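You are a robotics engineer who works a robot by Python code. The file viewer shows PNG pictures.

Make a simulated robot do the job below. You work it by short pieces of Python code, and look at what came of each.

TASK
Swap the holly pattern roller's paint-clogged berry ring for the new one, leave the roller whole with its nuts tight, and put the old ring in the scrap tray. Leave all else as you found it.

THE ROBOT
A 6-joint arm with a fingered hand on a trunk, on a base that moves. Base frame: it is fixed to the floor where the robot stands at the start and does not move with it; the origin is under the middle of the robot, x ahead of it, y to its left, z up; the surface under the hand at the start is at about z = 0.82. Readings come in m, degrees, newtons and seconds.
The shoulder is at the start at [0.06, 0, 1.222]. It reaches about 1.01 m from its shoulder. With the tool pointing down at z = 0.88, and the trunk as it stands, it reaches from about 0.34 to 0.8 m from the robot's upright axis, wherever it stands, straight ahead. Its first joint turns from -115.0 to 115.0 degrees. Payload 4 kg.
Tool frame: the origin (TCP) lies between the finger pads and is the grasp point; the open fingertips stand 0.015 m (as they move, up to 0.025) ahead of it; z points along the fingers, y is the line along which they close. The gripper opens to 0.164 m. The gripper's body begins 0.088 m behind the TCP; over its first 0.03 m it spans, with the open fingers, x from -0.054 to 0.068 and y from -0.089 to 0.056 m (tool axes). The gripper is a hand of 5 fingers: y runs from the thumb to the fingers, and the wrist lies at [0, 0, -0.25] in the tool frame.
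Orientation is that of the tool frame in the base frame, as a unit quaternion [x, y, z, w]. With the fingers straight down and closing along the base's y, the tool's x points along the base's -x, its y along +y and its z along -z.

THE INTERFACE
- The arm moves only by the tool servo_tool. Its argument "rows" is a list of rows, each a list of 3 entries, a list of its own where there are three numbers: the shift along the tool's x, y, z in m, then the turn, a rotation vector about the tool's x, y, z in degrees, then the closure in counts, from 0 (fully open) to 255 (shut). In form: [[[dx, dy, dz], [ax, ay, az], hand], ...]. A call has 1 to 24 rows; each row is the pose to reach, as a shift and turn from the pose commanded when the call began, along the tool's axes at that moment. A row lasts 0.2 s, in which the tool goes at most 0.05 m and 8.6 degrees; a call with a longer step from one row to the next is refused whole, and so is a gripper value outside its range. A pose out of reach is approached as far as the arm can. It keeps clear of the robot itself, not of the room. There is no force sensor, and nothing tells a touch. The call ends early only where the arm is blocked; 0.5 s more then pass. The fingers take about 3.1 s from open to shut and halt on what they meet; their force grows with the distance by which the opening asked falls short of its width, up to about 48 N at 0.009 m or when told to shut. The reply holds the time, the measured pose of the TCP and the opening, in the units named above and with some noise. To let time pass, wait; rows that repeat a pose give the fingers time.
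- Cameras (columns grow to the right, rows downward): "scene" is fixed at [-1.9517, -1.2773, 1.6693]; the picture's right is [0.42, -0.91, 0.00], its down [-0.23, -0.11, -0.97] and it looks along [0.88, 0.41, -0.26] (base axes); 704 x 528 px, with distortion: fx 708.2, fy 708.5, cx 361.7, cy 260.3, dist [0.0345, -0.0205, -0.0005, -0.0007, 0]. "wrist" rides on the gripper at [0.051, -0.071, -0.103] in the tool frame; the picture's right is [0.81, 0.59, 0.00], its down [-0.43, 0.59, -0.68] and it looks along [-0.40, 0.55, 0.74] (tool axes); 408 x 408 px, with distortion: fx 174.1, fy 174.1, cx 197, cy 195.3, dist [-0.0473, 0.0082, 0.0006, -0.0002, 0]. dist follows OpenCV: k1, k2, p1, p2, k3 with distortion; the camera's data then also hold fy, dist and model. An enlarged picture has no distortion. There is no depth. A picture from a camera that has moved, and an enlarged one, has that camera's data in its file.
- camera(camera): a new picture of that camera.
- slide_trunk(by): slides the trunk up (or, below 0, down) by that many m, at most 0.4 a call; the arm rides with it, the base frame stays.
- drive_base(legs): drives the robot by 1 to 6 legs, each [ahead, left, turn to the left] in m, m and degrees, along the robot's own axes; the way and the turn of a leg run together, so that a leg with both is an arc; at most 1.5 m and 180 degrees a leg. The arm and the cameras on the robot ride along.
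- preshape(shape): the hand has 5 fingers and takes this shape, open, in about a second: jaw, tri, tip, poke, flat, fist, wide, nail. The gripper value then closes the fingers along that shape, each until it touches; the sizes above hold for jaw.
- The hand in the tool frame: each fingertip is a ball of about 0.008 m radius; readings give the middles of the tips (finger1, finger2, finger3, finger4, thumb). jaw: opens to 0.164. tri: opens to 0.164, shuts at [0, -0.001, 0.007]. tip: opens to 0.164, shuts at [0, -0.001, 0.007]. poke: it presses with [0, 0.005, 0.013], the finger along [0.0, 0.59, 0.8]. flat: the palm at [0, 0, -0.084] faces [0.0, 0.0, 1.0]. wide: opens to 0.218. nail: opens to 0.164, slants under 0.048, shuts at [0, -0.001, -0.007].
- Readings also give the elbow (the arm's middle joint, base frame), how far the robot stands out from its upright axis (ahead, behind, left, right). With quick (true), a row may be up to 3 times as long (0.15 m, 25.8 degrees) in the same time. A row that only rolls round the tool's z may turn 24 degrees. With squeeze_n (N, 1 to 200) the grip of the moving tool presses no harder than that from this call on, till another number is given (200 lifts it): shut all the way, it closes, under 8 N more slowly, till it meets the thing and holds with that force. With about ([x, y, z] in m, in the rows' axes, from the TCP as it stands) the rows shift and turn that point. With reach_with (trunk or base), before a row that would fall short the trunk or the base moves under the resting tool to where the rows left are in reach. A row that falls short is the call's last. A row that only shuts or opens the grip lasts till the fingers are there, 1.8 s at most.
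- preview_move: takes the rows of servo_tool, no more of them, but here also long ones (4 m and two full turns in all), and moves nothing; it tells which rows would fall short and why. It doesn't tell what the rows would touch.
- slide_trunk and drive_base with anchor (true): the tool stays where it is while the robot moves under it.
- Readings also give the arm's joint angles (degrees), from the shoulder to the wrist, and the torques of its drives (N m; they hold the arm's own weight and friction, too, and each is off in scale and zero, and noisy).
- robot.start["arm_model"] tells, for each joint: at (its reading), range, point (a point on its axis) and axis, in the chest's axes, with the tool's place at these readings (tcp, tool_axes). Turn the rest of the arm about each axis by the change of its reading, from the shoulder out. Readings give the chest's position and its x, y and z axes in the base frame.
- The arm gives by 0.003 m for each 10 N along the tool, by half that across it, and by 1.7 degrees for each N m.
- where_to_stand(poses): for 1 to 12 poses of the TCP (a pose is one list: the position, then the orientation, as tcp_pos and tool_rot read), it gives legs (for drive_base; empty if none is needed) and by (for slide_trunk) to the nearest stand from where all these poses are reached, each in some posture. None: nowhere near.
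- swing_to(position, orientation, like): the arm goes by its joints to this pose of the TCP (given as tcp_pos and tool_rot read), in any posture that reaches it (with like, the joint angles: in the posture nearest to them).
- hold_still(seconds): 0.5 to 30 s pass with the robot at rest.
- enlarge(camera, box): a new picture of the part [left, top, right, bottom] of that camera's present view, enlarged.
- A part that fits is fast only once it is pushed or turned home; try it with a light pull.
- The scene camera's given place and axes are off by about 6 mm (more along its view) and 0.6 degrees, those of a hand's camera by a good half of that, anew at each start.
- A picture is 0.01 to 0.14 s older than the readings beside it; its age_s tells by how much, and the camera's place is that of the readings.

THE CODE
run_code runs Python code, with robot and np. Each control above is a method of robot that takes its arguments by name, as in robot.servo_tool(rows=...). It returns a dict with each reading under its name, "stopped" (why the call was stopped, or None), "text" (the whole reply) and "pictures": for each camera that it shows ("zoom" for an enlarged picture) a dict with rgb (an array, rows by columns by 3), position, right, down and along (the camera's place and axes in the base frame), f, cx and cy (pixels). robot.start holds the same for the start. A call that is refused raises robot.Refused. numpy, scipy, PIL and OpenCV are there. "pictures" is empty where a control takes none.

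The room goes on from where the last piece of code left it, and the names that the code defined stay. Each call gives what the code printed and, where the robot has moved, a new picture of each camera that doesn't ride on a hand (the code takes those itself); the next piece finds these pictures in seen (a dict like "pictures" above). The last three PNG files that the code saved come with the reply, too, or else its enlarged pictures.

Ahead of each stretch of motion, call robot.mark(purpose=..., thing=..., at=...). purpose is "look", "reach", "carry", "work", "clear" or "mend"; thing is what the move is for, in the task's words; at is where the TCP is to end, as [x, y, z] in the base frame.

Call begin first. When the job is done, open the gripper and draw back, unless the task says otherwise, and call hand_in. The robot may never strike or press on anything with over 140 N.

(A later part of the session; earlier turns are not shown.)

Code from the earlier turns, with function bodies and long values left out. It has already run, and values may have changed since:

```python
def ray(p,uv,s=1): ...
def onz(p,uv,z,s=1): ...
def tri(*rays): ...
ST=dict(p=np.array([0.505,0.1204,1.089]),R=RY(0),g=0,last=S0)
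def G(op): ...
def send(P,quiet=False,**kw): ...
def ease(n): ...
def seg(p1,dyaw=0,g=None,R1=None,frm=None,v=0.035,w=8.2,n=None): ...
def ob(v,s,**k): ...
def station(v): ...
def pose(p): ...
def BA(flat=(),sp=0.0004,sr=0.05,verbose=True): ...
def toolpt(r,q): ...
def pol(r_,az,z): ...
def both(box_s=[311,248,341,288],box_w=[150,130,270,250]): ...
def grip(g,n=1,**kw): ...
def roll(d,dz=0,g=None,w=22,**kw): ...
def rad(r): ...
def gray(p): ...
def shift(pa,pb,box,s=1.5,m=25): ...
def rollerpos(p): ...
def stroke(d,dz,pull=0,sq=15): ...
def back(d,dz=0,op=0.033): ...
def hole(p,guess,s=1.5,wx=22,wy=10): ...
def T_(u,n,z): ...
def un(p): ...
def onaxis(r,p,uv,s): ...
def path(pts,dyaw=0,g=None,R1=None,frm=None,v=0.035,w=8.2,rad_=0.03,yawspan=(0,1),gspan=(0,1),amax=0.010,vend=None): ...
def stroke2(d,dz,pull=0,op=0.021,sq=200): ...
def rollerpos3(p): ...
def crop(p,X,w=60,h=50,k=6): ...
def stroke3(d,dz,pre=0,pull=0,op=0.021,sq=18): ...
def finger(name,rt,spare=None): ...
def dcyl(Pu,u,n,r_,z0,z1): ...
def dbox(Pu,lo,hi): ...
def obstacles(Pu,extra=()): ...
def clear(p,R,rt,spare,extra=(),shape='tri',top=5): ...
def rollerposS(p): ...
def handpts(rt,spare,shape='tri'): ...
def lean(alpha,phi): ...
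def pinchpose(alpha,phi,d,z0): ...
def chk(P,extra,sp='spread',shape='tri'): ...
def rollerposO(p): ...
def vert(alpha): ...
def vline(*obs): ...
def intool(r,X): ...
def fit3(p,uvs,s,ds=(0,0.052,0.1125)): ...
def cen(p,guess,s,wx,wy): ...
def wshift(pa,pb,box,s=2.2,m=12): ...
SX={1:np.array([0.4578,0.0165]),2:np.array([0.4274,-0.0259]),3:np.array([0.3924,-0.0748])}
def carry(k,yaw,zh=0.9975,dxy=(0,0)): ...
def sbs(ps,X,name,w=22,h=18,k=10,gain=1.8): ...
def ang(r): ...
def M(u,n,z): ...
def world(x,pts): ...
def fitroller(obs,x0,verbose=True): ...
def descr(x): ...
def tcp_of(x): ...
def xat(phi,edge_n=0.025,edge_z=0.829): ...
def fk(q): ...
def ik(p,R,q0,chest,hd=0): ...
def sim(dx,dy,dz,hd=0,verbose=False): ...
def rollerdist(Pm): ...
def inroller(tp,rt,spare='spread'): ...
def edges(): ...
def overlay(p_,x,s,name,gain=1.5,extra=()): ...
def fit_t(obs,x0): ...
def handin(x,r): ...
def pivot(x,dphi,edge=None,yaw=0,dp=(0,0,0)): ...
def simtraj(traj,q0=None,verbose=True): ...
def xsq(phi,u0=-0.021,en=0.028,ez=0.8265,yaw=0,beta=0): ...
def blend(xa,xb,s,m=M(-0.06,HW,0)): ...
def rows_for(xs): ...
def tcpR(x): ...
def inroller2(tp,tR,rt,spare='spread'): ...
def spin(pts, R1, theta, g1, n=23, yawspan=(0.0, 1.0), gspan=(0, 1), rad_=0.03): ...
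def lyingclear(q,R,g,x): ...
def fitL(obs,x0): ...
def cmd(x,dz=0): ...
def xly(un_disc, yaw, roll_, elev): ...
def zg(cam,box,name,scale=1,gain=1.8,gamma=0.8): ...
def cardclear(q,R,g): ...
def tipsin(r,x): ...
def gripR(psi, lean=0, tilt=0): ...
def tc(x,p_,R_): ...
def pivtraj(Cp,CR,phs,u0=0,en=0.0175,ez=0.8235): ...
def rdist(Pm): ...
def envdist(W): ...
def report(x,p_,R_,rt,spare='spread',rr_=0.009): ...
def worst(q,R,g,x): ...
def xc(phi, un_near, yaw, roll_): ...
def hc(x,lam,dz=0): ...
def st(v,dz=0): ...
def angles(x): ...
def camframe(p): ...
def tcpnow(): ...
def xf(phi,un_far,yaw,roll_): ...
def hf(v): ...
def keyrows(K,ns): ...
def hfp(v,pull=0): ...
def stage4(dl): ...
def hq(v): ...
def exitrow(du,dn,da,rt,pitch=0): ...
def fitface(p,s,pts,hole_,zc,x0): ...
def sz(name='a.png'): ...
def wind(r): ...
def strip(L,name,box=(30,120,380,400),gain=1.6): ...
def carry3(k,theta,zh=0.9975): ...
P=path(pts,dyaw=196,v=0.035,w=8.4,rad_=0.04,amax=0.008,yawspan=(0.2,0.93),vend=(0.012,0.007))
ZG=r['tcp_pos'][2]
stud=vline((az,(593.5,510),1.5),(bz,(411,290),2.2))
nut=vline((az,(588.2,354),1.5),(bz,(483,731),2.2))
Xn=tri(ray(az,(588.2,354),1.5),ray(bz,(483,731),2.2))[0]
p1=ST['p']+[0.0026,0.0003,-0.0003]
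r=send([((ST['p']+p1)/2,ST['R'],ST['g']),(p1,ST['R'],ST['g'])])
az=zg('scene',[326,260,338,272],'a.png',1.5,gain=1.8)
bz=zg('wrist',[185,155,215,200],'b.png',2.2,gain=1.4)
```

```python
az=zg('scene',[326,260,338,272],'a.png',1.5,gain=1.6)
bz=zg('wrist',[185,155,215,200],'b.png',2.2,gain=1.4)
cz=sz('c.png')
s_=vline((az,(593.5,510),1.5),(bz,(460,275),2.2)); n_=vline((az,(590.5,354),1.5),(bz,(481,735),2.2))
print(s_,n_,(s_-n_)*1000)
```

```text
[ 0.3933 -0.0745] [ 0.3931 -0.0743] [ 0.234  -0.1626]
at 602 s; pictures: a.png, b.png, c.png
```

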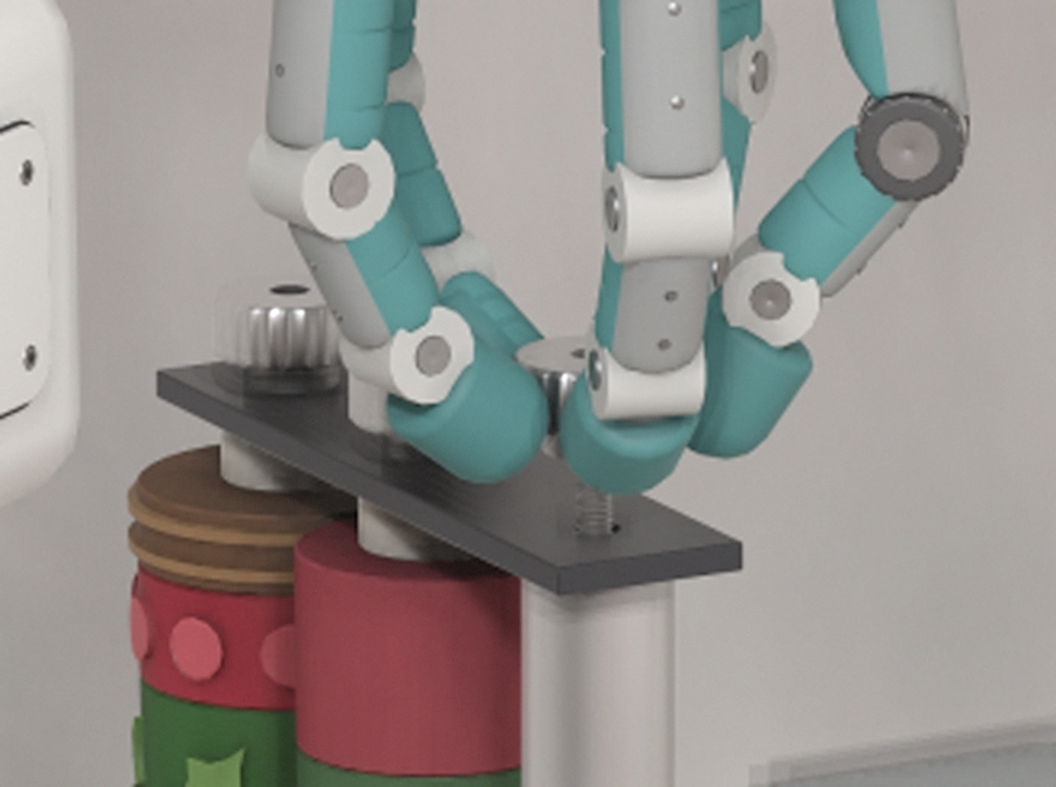

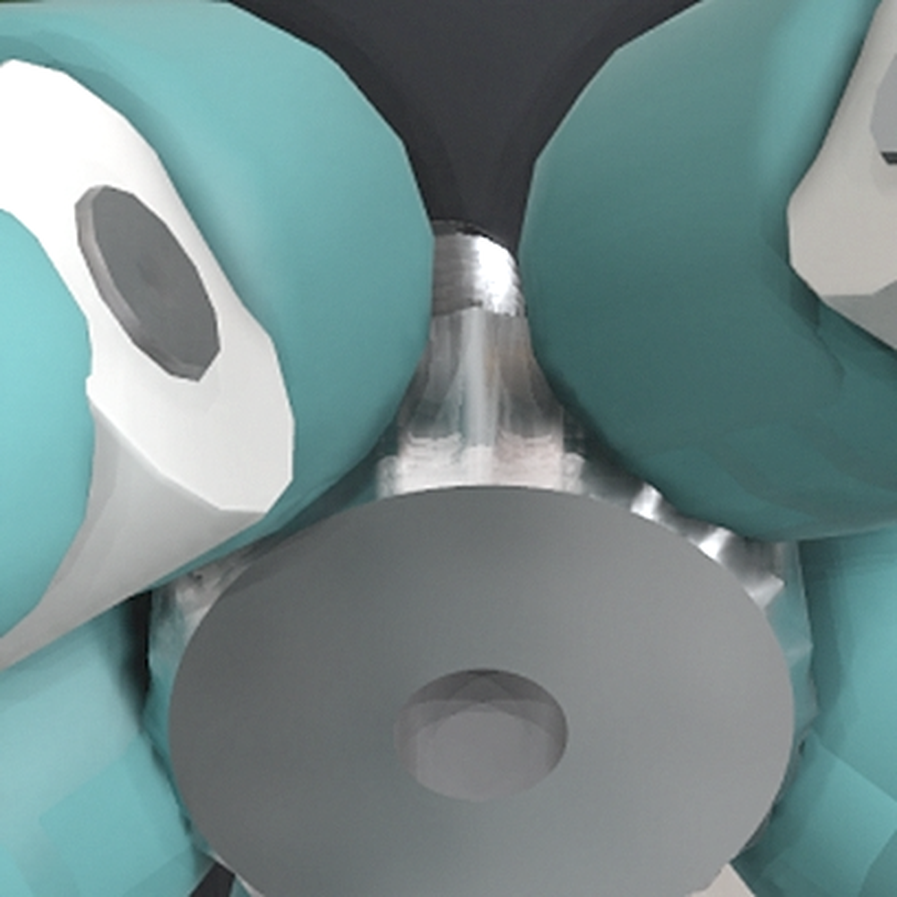

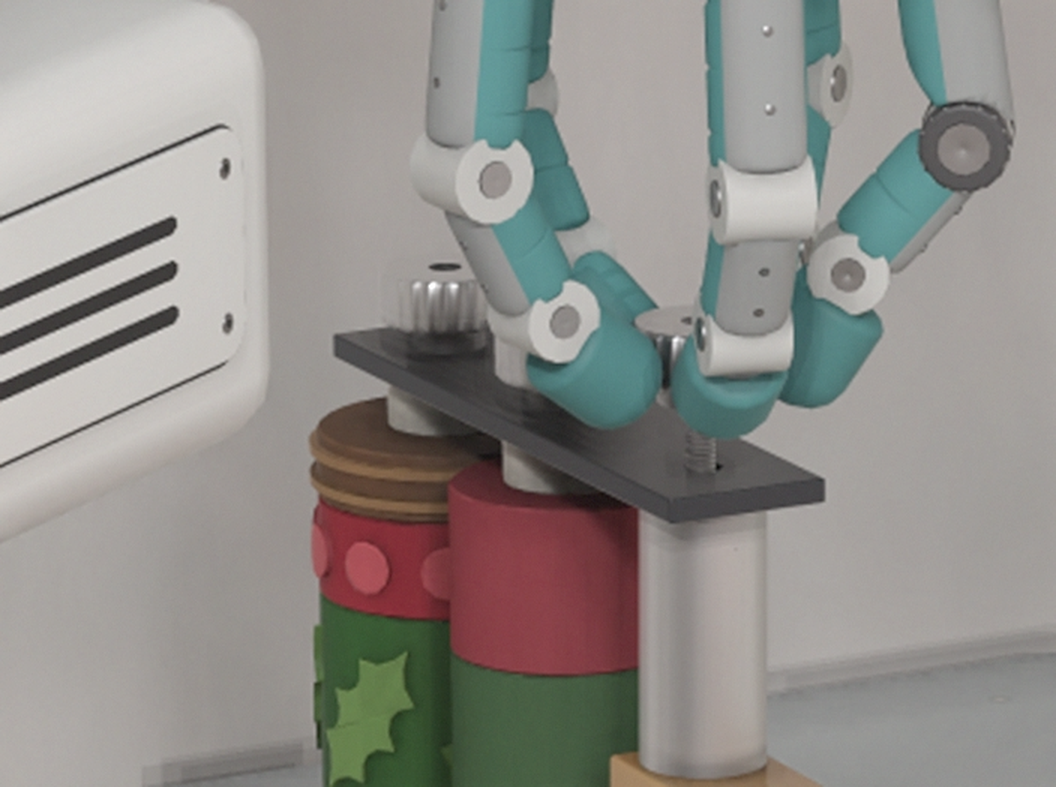

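```python
p0=ST['p']+[0.0002,-0.0002,0]
robot.mark(purpose='carry',thing='third nut onto the handle stud',at=[float(p0[0]),float(p0[1]),float(p0[2]-0.0102)])
P=[(p0+[0,0,-d/1000],ST['R'],ST['g']) for d in (1.5,4,6.5,9,10.2)]
r=send(P); print(rad(r))
cz=sz('c.png'); bz=zg('wrist',[170,150,230,210],'b.png',1.3,gain=1.4)
print(rollerpos(cz))
```

```text
t 603.8 stop None tcp [0.3938, -0.0759, 0.988] err mm [-0.4 -0.6  1. ] rot err [-0.25  0.07 -0.04] open 0.0246
  j [12.3, 9.3, 0.0, 139.0, -0.2, 31.7, -125.5] tq [1.23, -10.6, 0.92, -5.47, 0.16, -0.1, -0.12]
(array([17. , 18.2, 17.7, 16.6, 16.7]), array([4.5, 5.3, 5.8, 5.4, 4.2]))
{'pat': array([0.51, 0.23, 0.8 ]), 'bar': array([0.8 , 0.14, 0.97])}
at 604 s; pictures: scene, c.png, b.png
```

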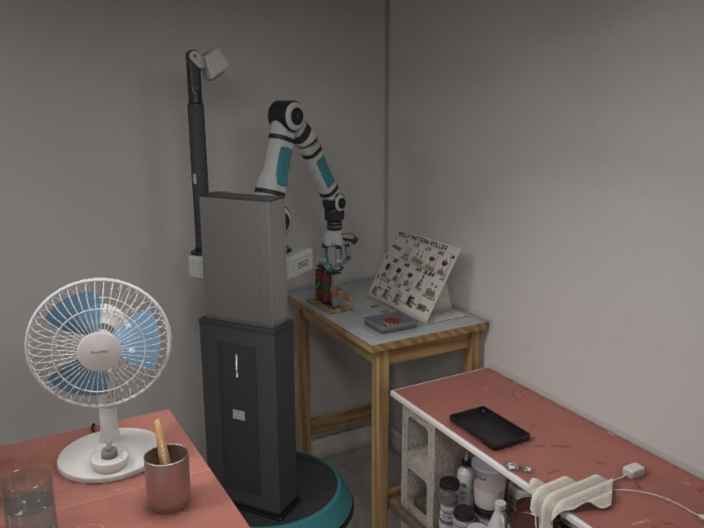

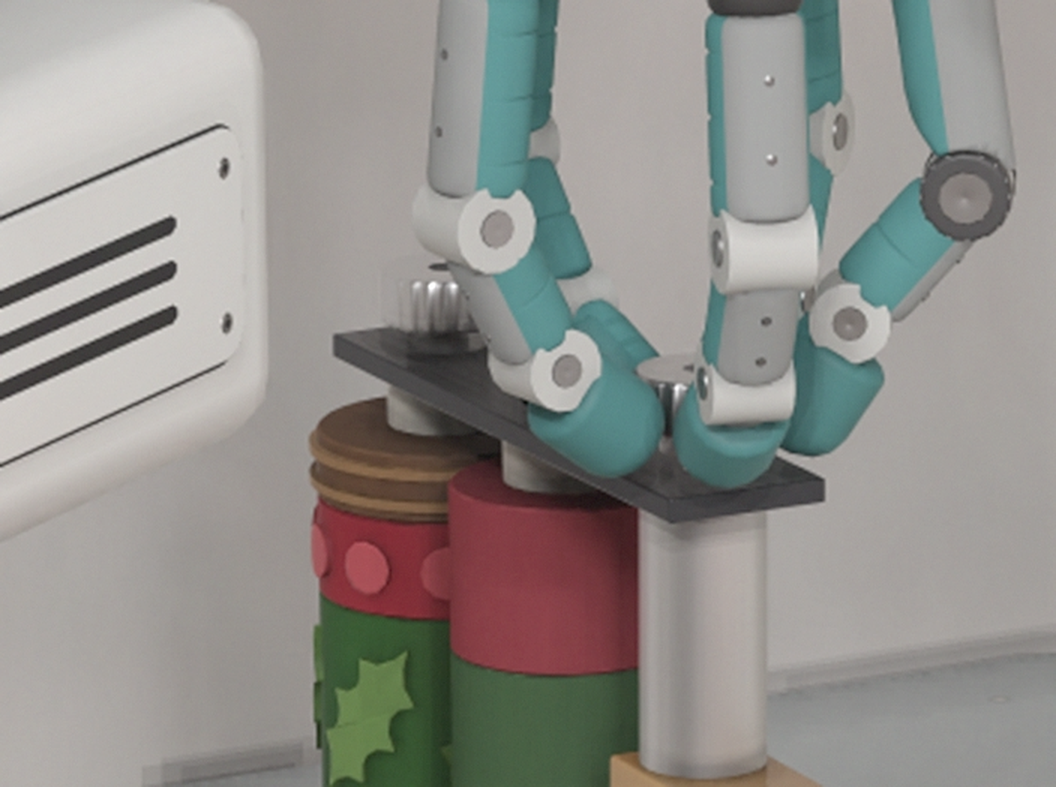

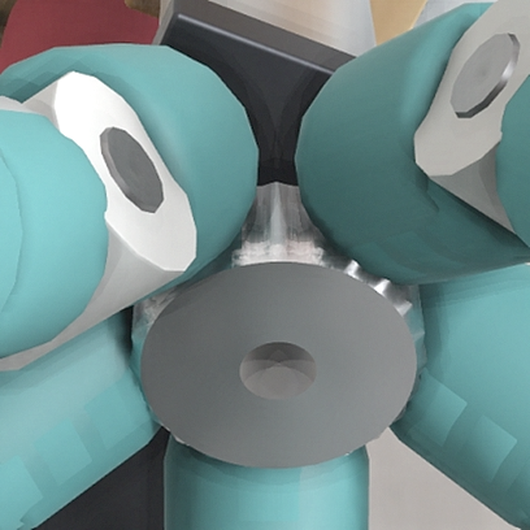

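```python
robot.mark(purpose='work',thing='screw the third nut onto the handle stud',at=[float(x) for x in ST['p']+[0,0,-0.001]])
r=roll(-70,dz=-0.0003); print(rad(r))
cz=sz('c.png'); print(rollerpos(cz), hole(cz,(699,370)))
```

```text
t 605.2 stop None tcp [0.3934, -0.076, 0.9878] err mm [-0.8 -0.7  1.1] rot err [-0.26 -0.01 -0.29] open 0.0246
  j [12.3, 9.2, 0.0, 139.2, -0.4, 31.7, -55.0] tq [0.47, -10.28, 0.71, -5.09, 0.25, 0.03, -0.08]
(array([18.2, 18.2, 18.7, 17.6, 16.7]), array([5.2, 5.3, 4.4, 4.9, 4.2]))
{'pat': array([0.48, 0.25, 0.8 ]), 'bar': array([0.78, 0.13, 0.97])} [696.5 366.8]
at 605 s; pictures: scene, c.png
```

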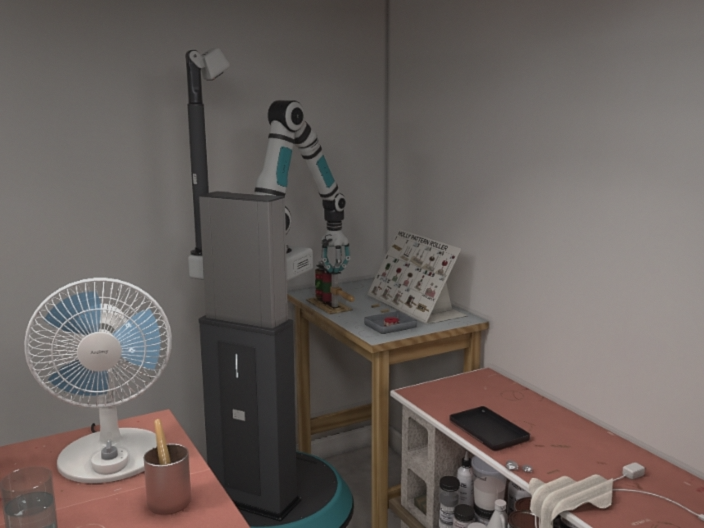

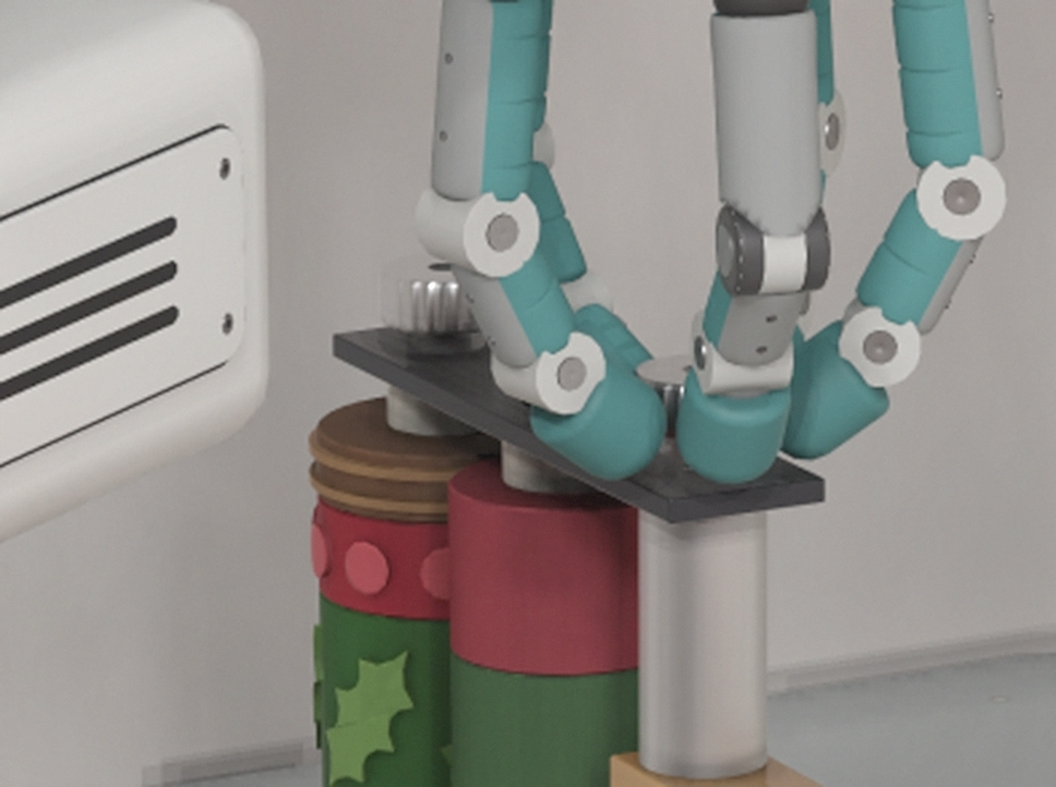

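```python
r=roll(-222,dz=-0.0008); print(rad(r))
cz=sz('c.png'); print(rollerpos(cz)); bz=zg('wrist',[150,130,250,230],'b.png',1.0,gain=1.4)
```

```text
t 608.1 stop None tcp [0.3941, -0.0752, 0.9868] err mm [-0.1  0.1  0.9] rot err [-0.08 -0.08 -0.03] open 0.0246
  j [12.3, 9.3, 0.0, 139.2, -0.1, 31.4, 166.4] tq [1.14, -10.39, 0.96, -4.46, 0.25, 0.14, -0.08]
(array([17.3, 18.2, 18.7, 18.2, 16.7]), array([5.3, 4.9, 4.4, 4.8, 4.2]))
{'pat': array([0.46, 0.24, 0.8 ]), 'bar': array([0.73, 0.14, 0.96])}
at 608 s; pictures: scene, c.png, b.png
```

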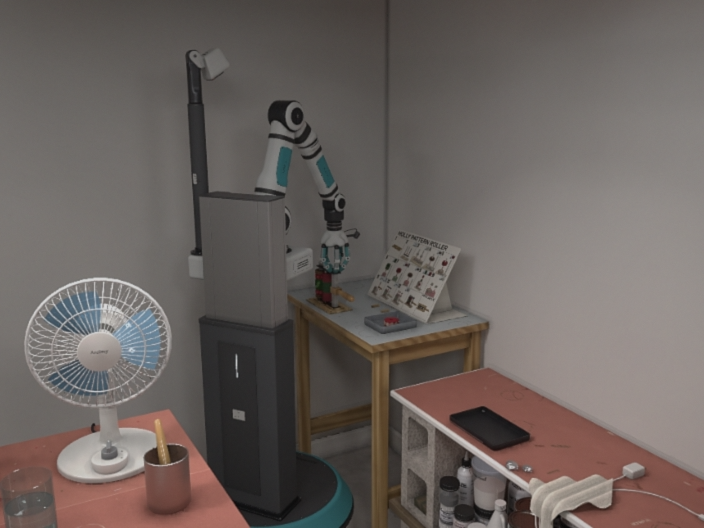

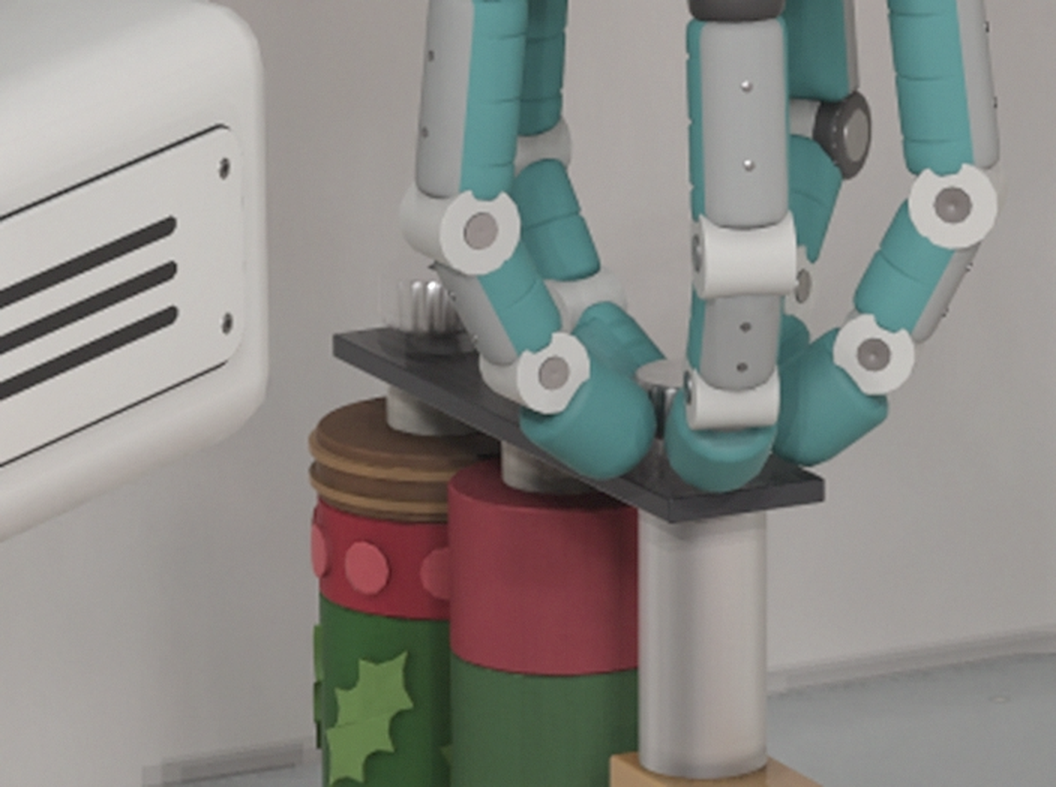

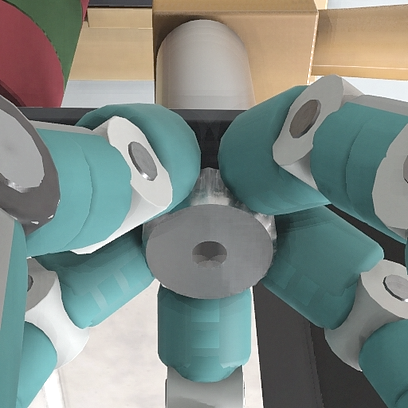

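```python
r=back(335,dz=0.0006,op=0.035)
cz=sz('c.png'); print(rollerpos(cz)); bz=zg('wrist',[150,130,250,230],'b.png',1.0,gain=1.4)
```

```text
t 613.3 stop None tcp [0.3938, -0.0755, 0.9865] err mm [-0.4 -0.2 -0. ] rot err [-0.03 -0.16  0.17] open 0.0342
  j [12.3, 9.4, 0.0, 139.2, 0.1, 31.3, -168.9] tq [0.99, -11.82, 0.53, -5.01, 0.16, -0.04, -0.12]
(array([24.6, 24.2, 26.7, 25.6, 24.9]), array([6.1, 6. , 7. , 5.6, 6.6]))
{'pat': array([0.49, 0.24, 0.8 ]), 'bar': array([0.75, 0.02, 0.92])}
at 613 s; pictures: scene, c.png, b.png
```

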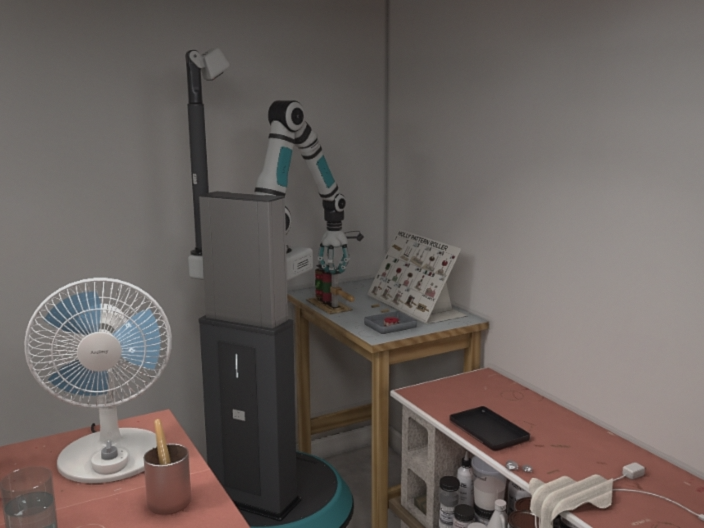

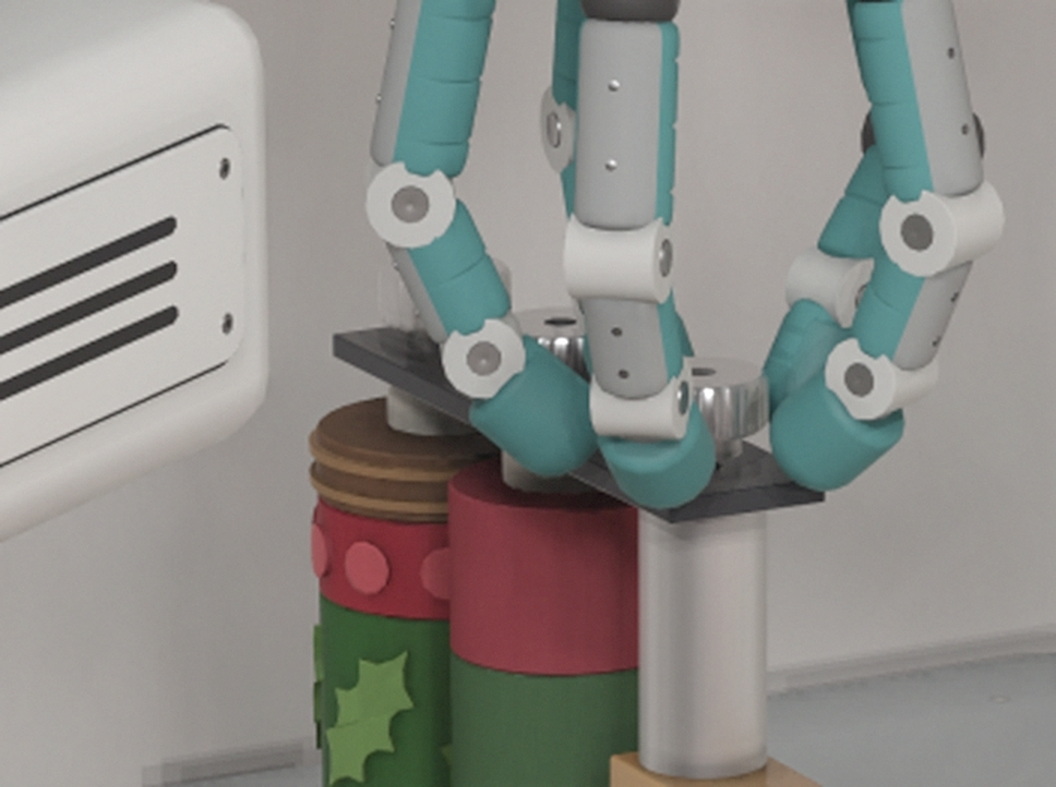

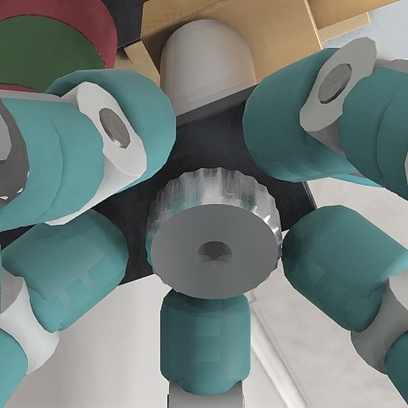

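```python
print(hole(cz,(702,372),wx=13,wy=7))
r=stroke3(-335,-0.00087)
c1=sz('a.png'); print(rollerpos(c1))
r=back(335,op=0.035)
cz=sz('c.png'); print(rollerpos(cz), hole(cz,(702,376),wx=13,wy=7))
```

```text
[700.4 372. ]
t 618.2 stop None tcp [0.3942, -0.0743, 0.9858] err mm [0.  1.  0.2] rot err [ 0.    0.   -0.03] open 0.0259
  j [12.5, 9.7, 0.0, 139.1, 0.1, 31.1, 166.2] tq [1.79, -12.73, 0.77, -6.19, -0.13, 0.03, -0.09]
(array([19.4, 18.9, 17.9, 16.8, 17.6]), array([4.7, 5.6, 4.9, 3.5, 4.9]))
{'pat': array([0.84, 0.37, 0.81]), 'bar': array([1.8 , 0.17, 0.93])}
t 623.4 stop None tcp [0.3951, -0.0756, 0.985] err mm [ 0.9 -0.3 -0.6] rot err [-0.03 -0.16  0.08] open 0.0354
  j [12.5, 9.5, 0.0, 139.2, 0.2, 31.2, -169.0] tq [0.12, -10.88, 0.57, -5.66, 0.19, -0.04, -0.12]
(array([25.5, 24.9, 24.4, 25.4, 25.2]), array([7.2, 5.7, 6.5, 6.4, 6.2]))
{'pat': array([0.57, 0.22, 0.81]), 'bar': array([1.3 , 0.01, 0.91])} [704.9 376.6]
at 623 s; pictures: scene, a.png, c.png
```

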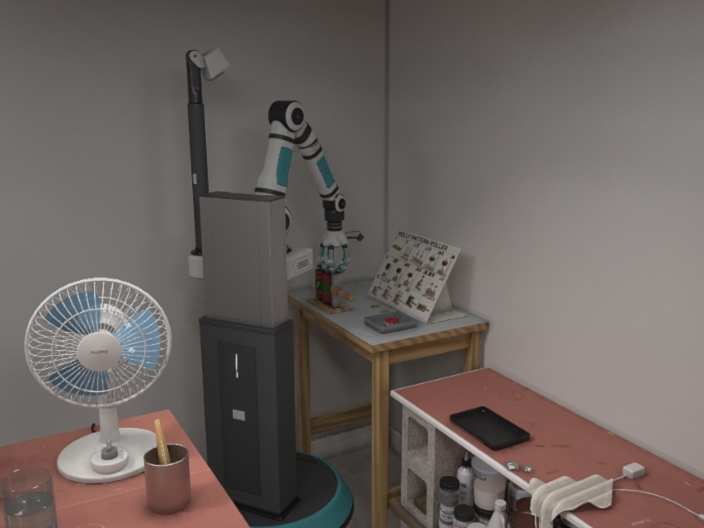

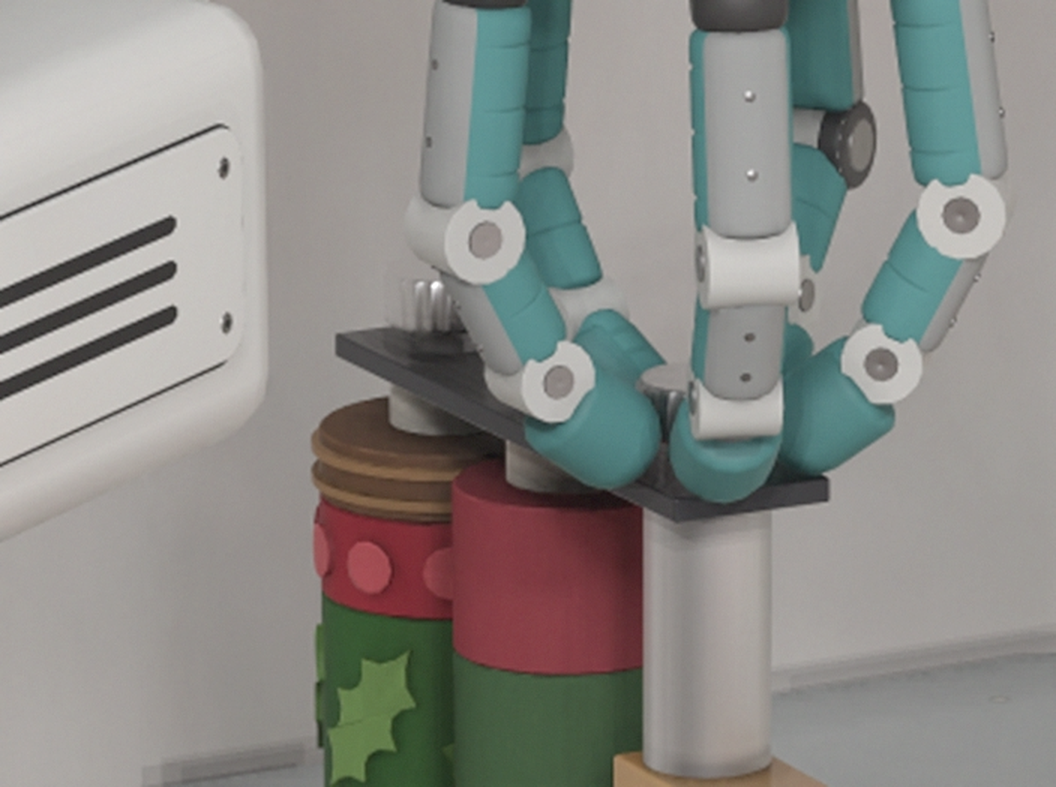

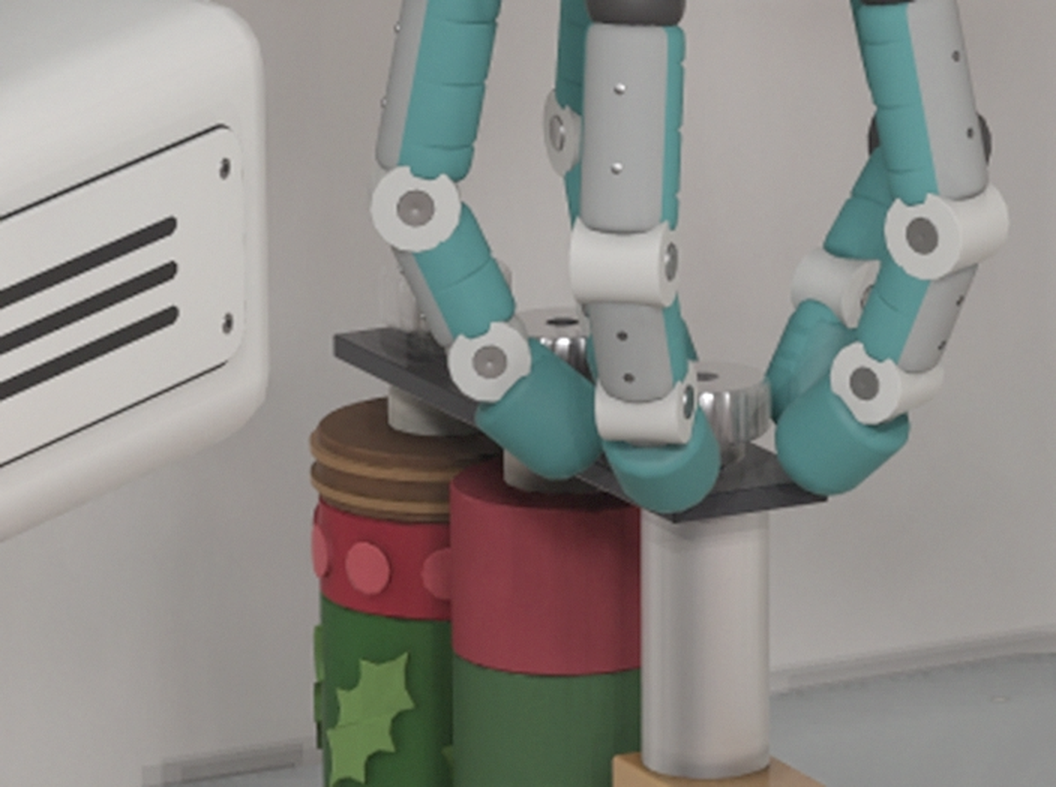

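```python
def stroke4(d,dz,shift=(0,0,0),press=0,op=0.021,sq=18):
    f=(ST['p']+np.array(shift),ST['R'],G(op)); P=[f]
    if press: P+=[(f[0]+[0,0,-press],f[1],f[2])]
    P+=seg(P[-1][0]+[0,0,dz],dyaw=d,w=22,frm=P[-1])
    r=send(P,squeeze_n=sq); print(rad(r)); return r
r=stroke4(-335,-0.00087,shift=(-0.0004,0.0007,0.0002))
c1=sz('a.png'); print(rollerpos(c1))
r=back(335,dz=0.001,op=0.035)
cz=sz('c.png'); print(rollerpos(cz), hole(cz,(702,381),wx=13,wy=7))
```

```text
t 628.8 stop None tcp [0.3935, -0.0745, 0.984] err mm [-0.3  0.1 -1. ] rot err [-0.32 -0.    0.13] open 0.0267
  j [12.1, 9.7, 0.0, 139.2, -0.5, 31.1, 166.9] tq [0.28, -13.42, 0.53, -6.2, 0.17, -0.04, -0.05]
(array([19.1, 17.4, 19.6, 17.1, 18. ]), array([5.1, 4.9, 4. , 5.2, 5.1]))
{'pat': array([0.45, 0.29, 0.8 ]), 'bar': array([1.02, 0.19, 0.93])}
t 634.9 stop None tcp [0.3949, -0.0748, 0.9867] err mm [ 1.1 -0.2  0.7] rot err [-0.16  0.03  0.08] open 0.0349
  j [12.3, 9.3, 0.0, 139.2, -0.1, 31.4, -168.6] tq [0.43, -11.2, 0.7, -5.3, 0.2, -0.16, -0.06]
(array([25.1, 24.7, 24. , 24.8, 25.5]), array([7.1, 6.2, 5.9, 6.4, 6.2]))
{'pat': array([0.45, 0.31, 0.8 ]), 'bar': array([0.87, 0.14, 0.92])} [700.9 380.9]
at 635 s; pictures: scene, a.png, c.png
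```

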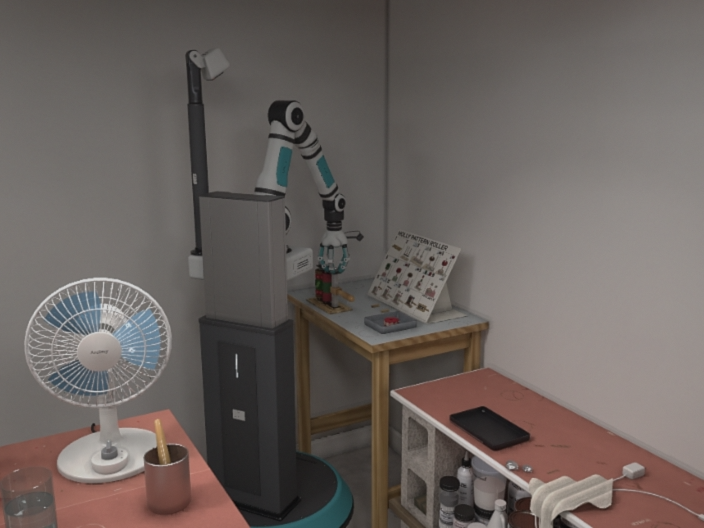

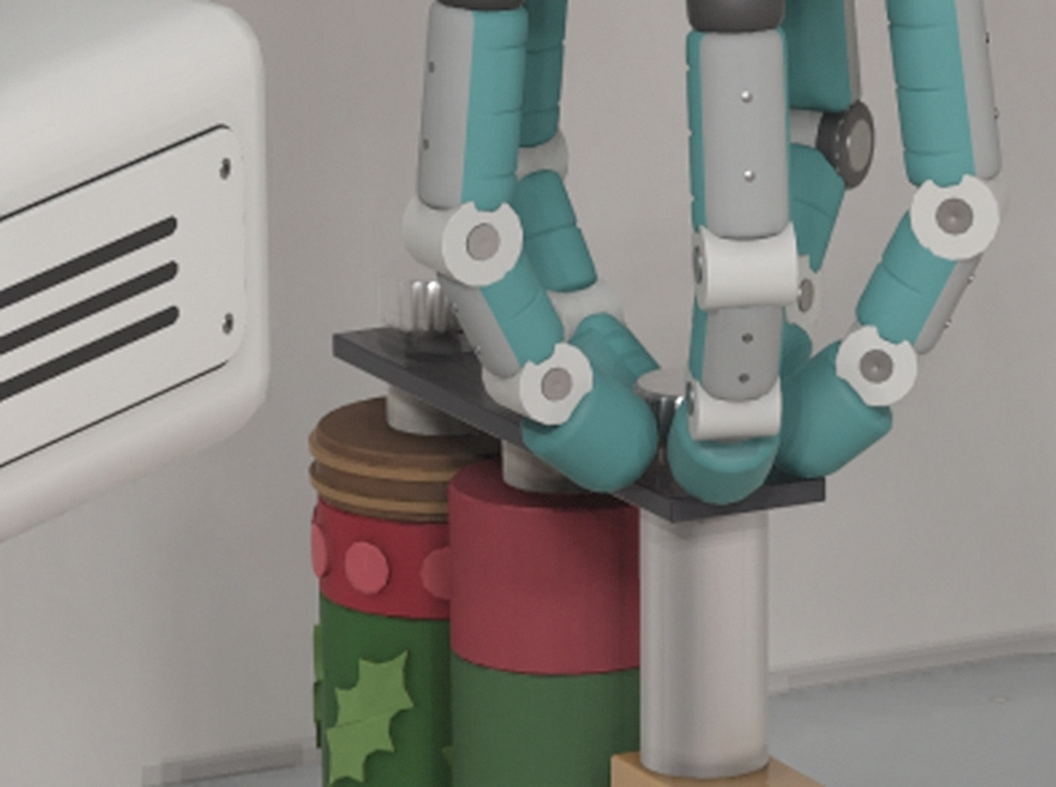

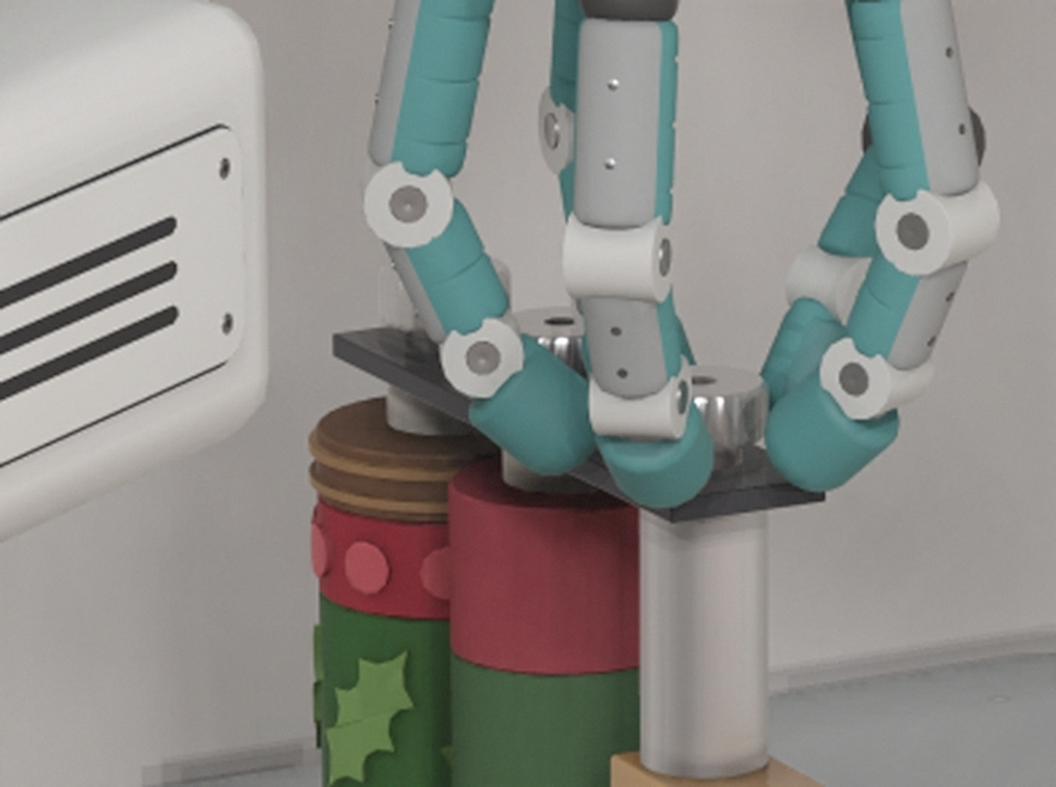

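```python
r=stroke4(-335,-0.00087,press=0.002)
c1=sz('a.png'); print(rollerpos(c1))
```

```text
t 640.1 stop None tcp [0.3938, -0.0752, 0.9832] err mm [ 0.  -0.6  0.1] rot err [-0.24  0.08 -0.03] open 0.0243
  j [12.4, 9.9, 0.0, 139.1, -0.1, 31.0, 166.3] tq [0.62, -9.54, 0.66, -4.02, 0.29, -0.02, -0.03]
(array([17.4, 17.6, 18.3, 17.8, 16.6]), array([5.1, 4.4, 4.5, 4.3, 4.7]))
{'pat': array([0.39, 0.35, 0.8 ]), 'bar': array([0.77, 0.01, 0.92])}
at 640 s; pictures: scene, a.png
```

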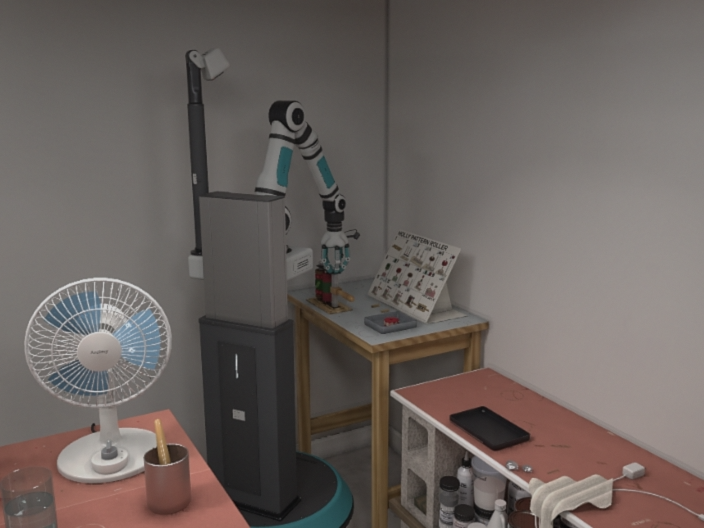

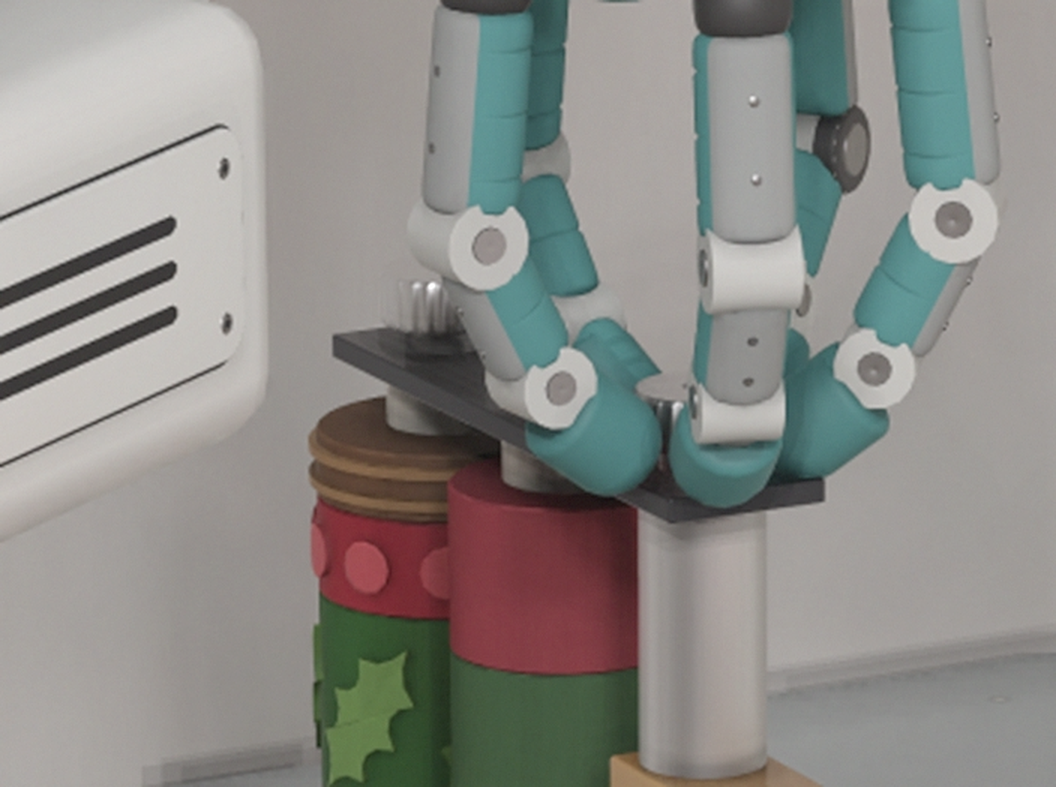

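```python
r=back(335,dz=0.0025,op=0.035)
cz=sz('c.png'); print(rollerpos(cz), hole(cz,(701,385),wx=13,wy=7), hole(cz,(560,322),wx=20,wy=8))
bz=zg('wrist',[150,130,250,230],'b.png',1.5,gain=1.4)
```

```text
t 645.4 stop None tcp [0.3931, -0.0745, 0.9847] err mm [-0.7  0.1 -0.9] rot err [-0.06  0.1   0.17] open 0.0359
  j [12.3, 9.6, 0.0, 139.2, 0.0, 31.2, -168.8] tq [0.57, -11.34, 0.76, -5.38, 0.19, -0.02, -0.08]
(array([24.2, 24.3, 25.7, 24.8, 26.3]), array([5.9, 5.7, 5.6, 6.3, 6. ]))
{'pat': array([0.2 , 0.29, 0.8 ]), 'bar': array([0.45, 0.02, 0.9 ])} [699.1 385.8] [557.  321.9]
at 645 s; pictures: scene, c.png, b.png
```

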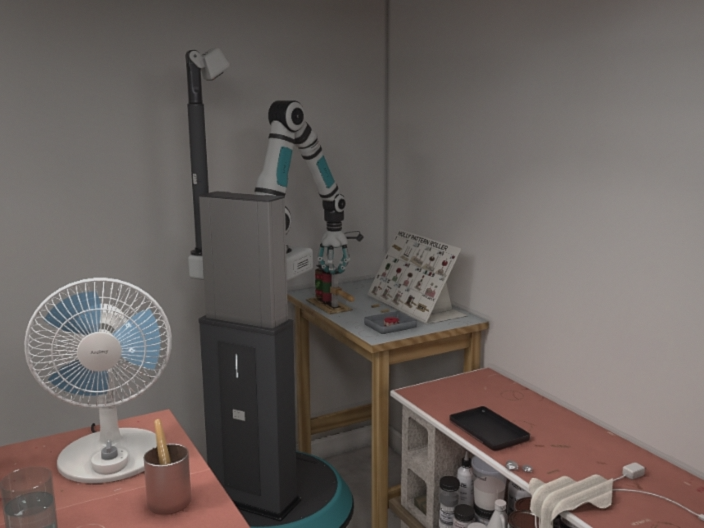

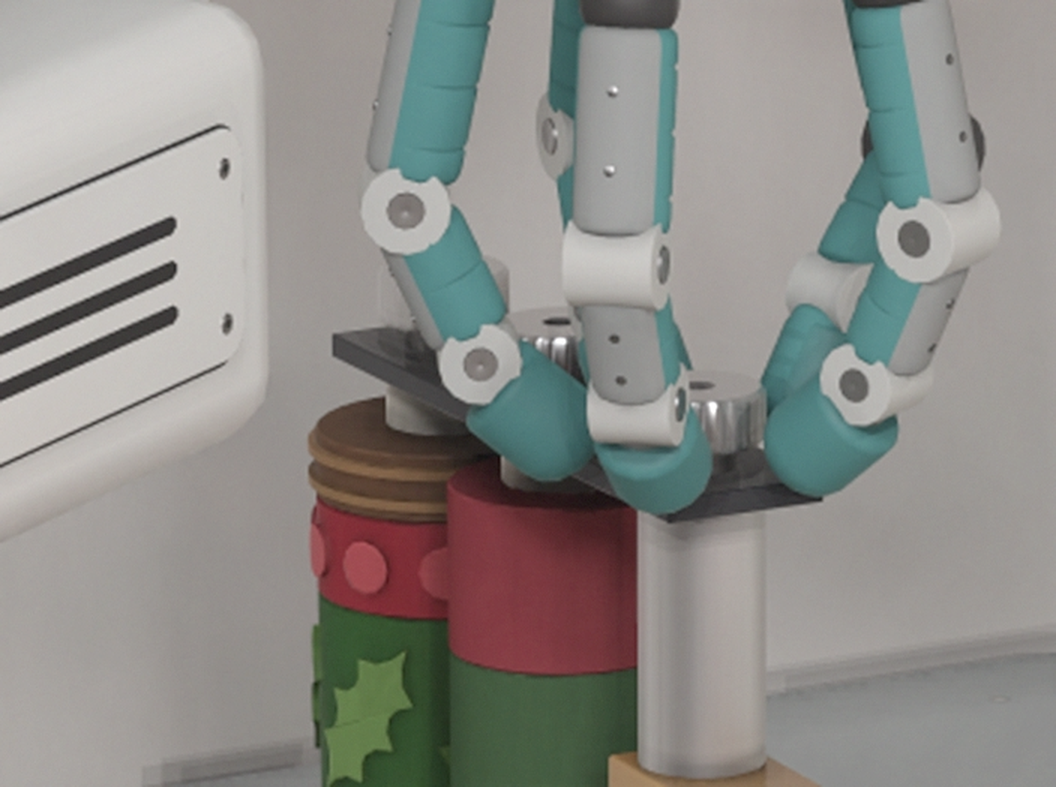

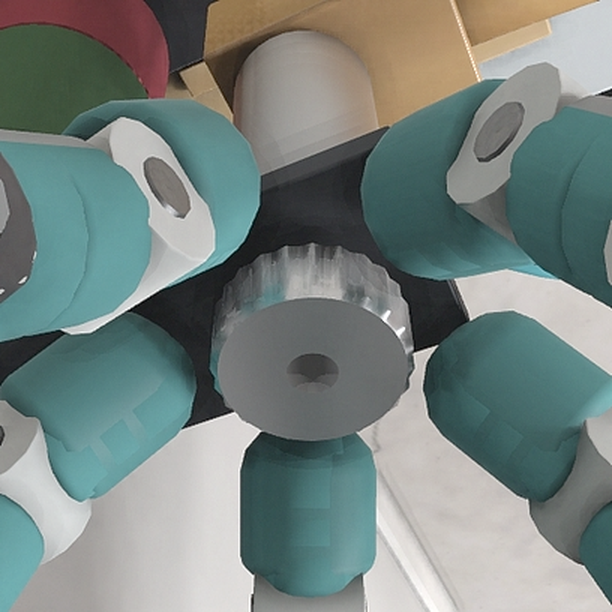

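```python
r=stroke4(-125,-0.00033,press=0.0022,sq=22)
TOT=125
def tq(n=1):
    return r['joint torques'][6]
for d in (15,12,10):
    if r['joint torques'][6]>0.06: break
    r=roll(-d,dz=-d*2.6e-6,quiet=True); TOT+=d
    print(TOT,r['joint torques'][6],r['joint angles'][6],rad(r)[0])
cz=sz('c.png'); print(rollerpos(cz))
bz=zg('wrist',[150,130,250,230],'b.png',1.5,gain=1.4)
```

```text
t 648.5 stop None tcp [0.3939, -0.076, 0.9817] err mm [ 0.1 -1.4 -1.4] rot err [ 0.    0.   -0.08] open 0.0246
  j [12.3, 9.9, 0.0, 139.3, -0.2, 30.7, -43.3] tq [1.23, -10.58, 0.69, -4.51, 0.37, -0.03, -0.12]
(array([15.1, 14.5, 13.5, 14.2, 15.3]), array([4.2, 3.7, 3.4, 3.3, 3.2]))
140 -0.15 -28.1 [14.1 14.1 14.  13.4 15.3]
152 -0.06 -16.4 [14.9 14.1 12.8 13.4 15.3]
162 -0.09 -6.4 [14.9 14.1 12.8 13.4 15.3]
{'pat': array([0.25, 0.32, 0.8 ]), 'bar': array([ 0.3 , -0.03,  0.97])}
at 651 s; pictures: scene, c.png, b.png
```

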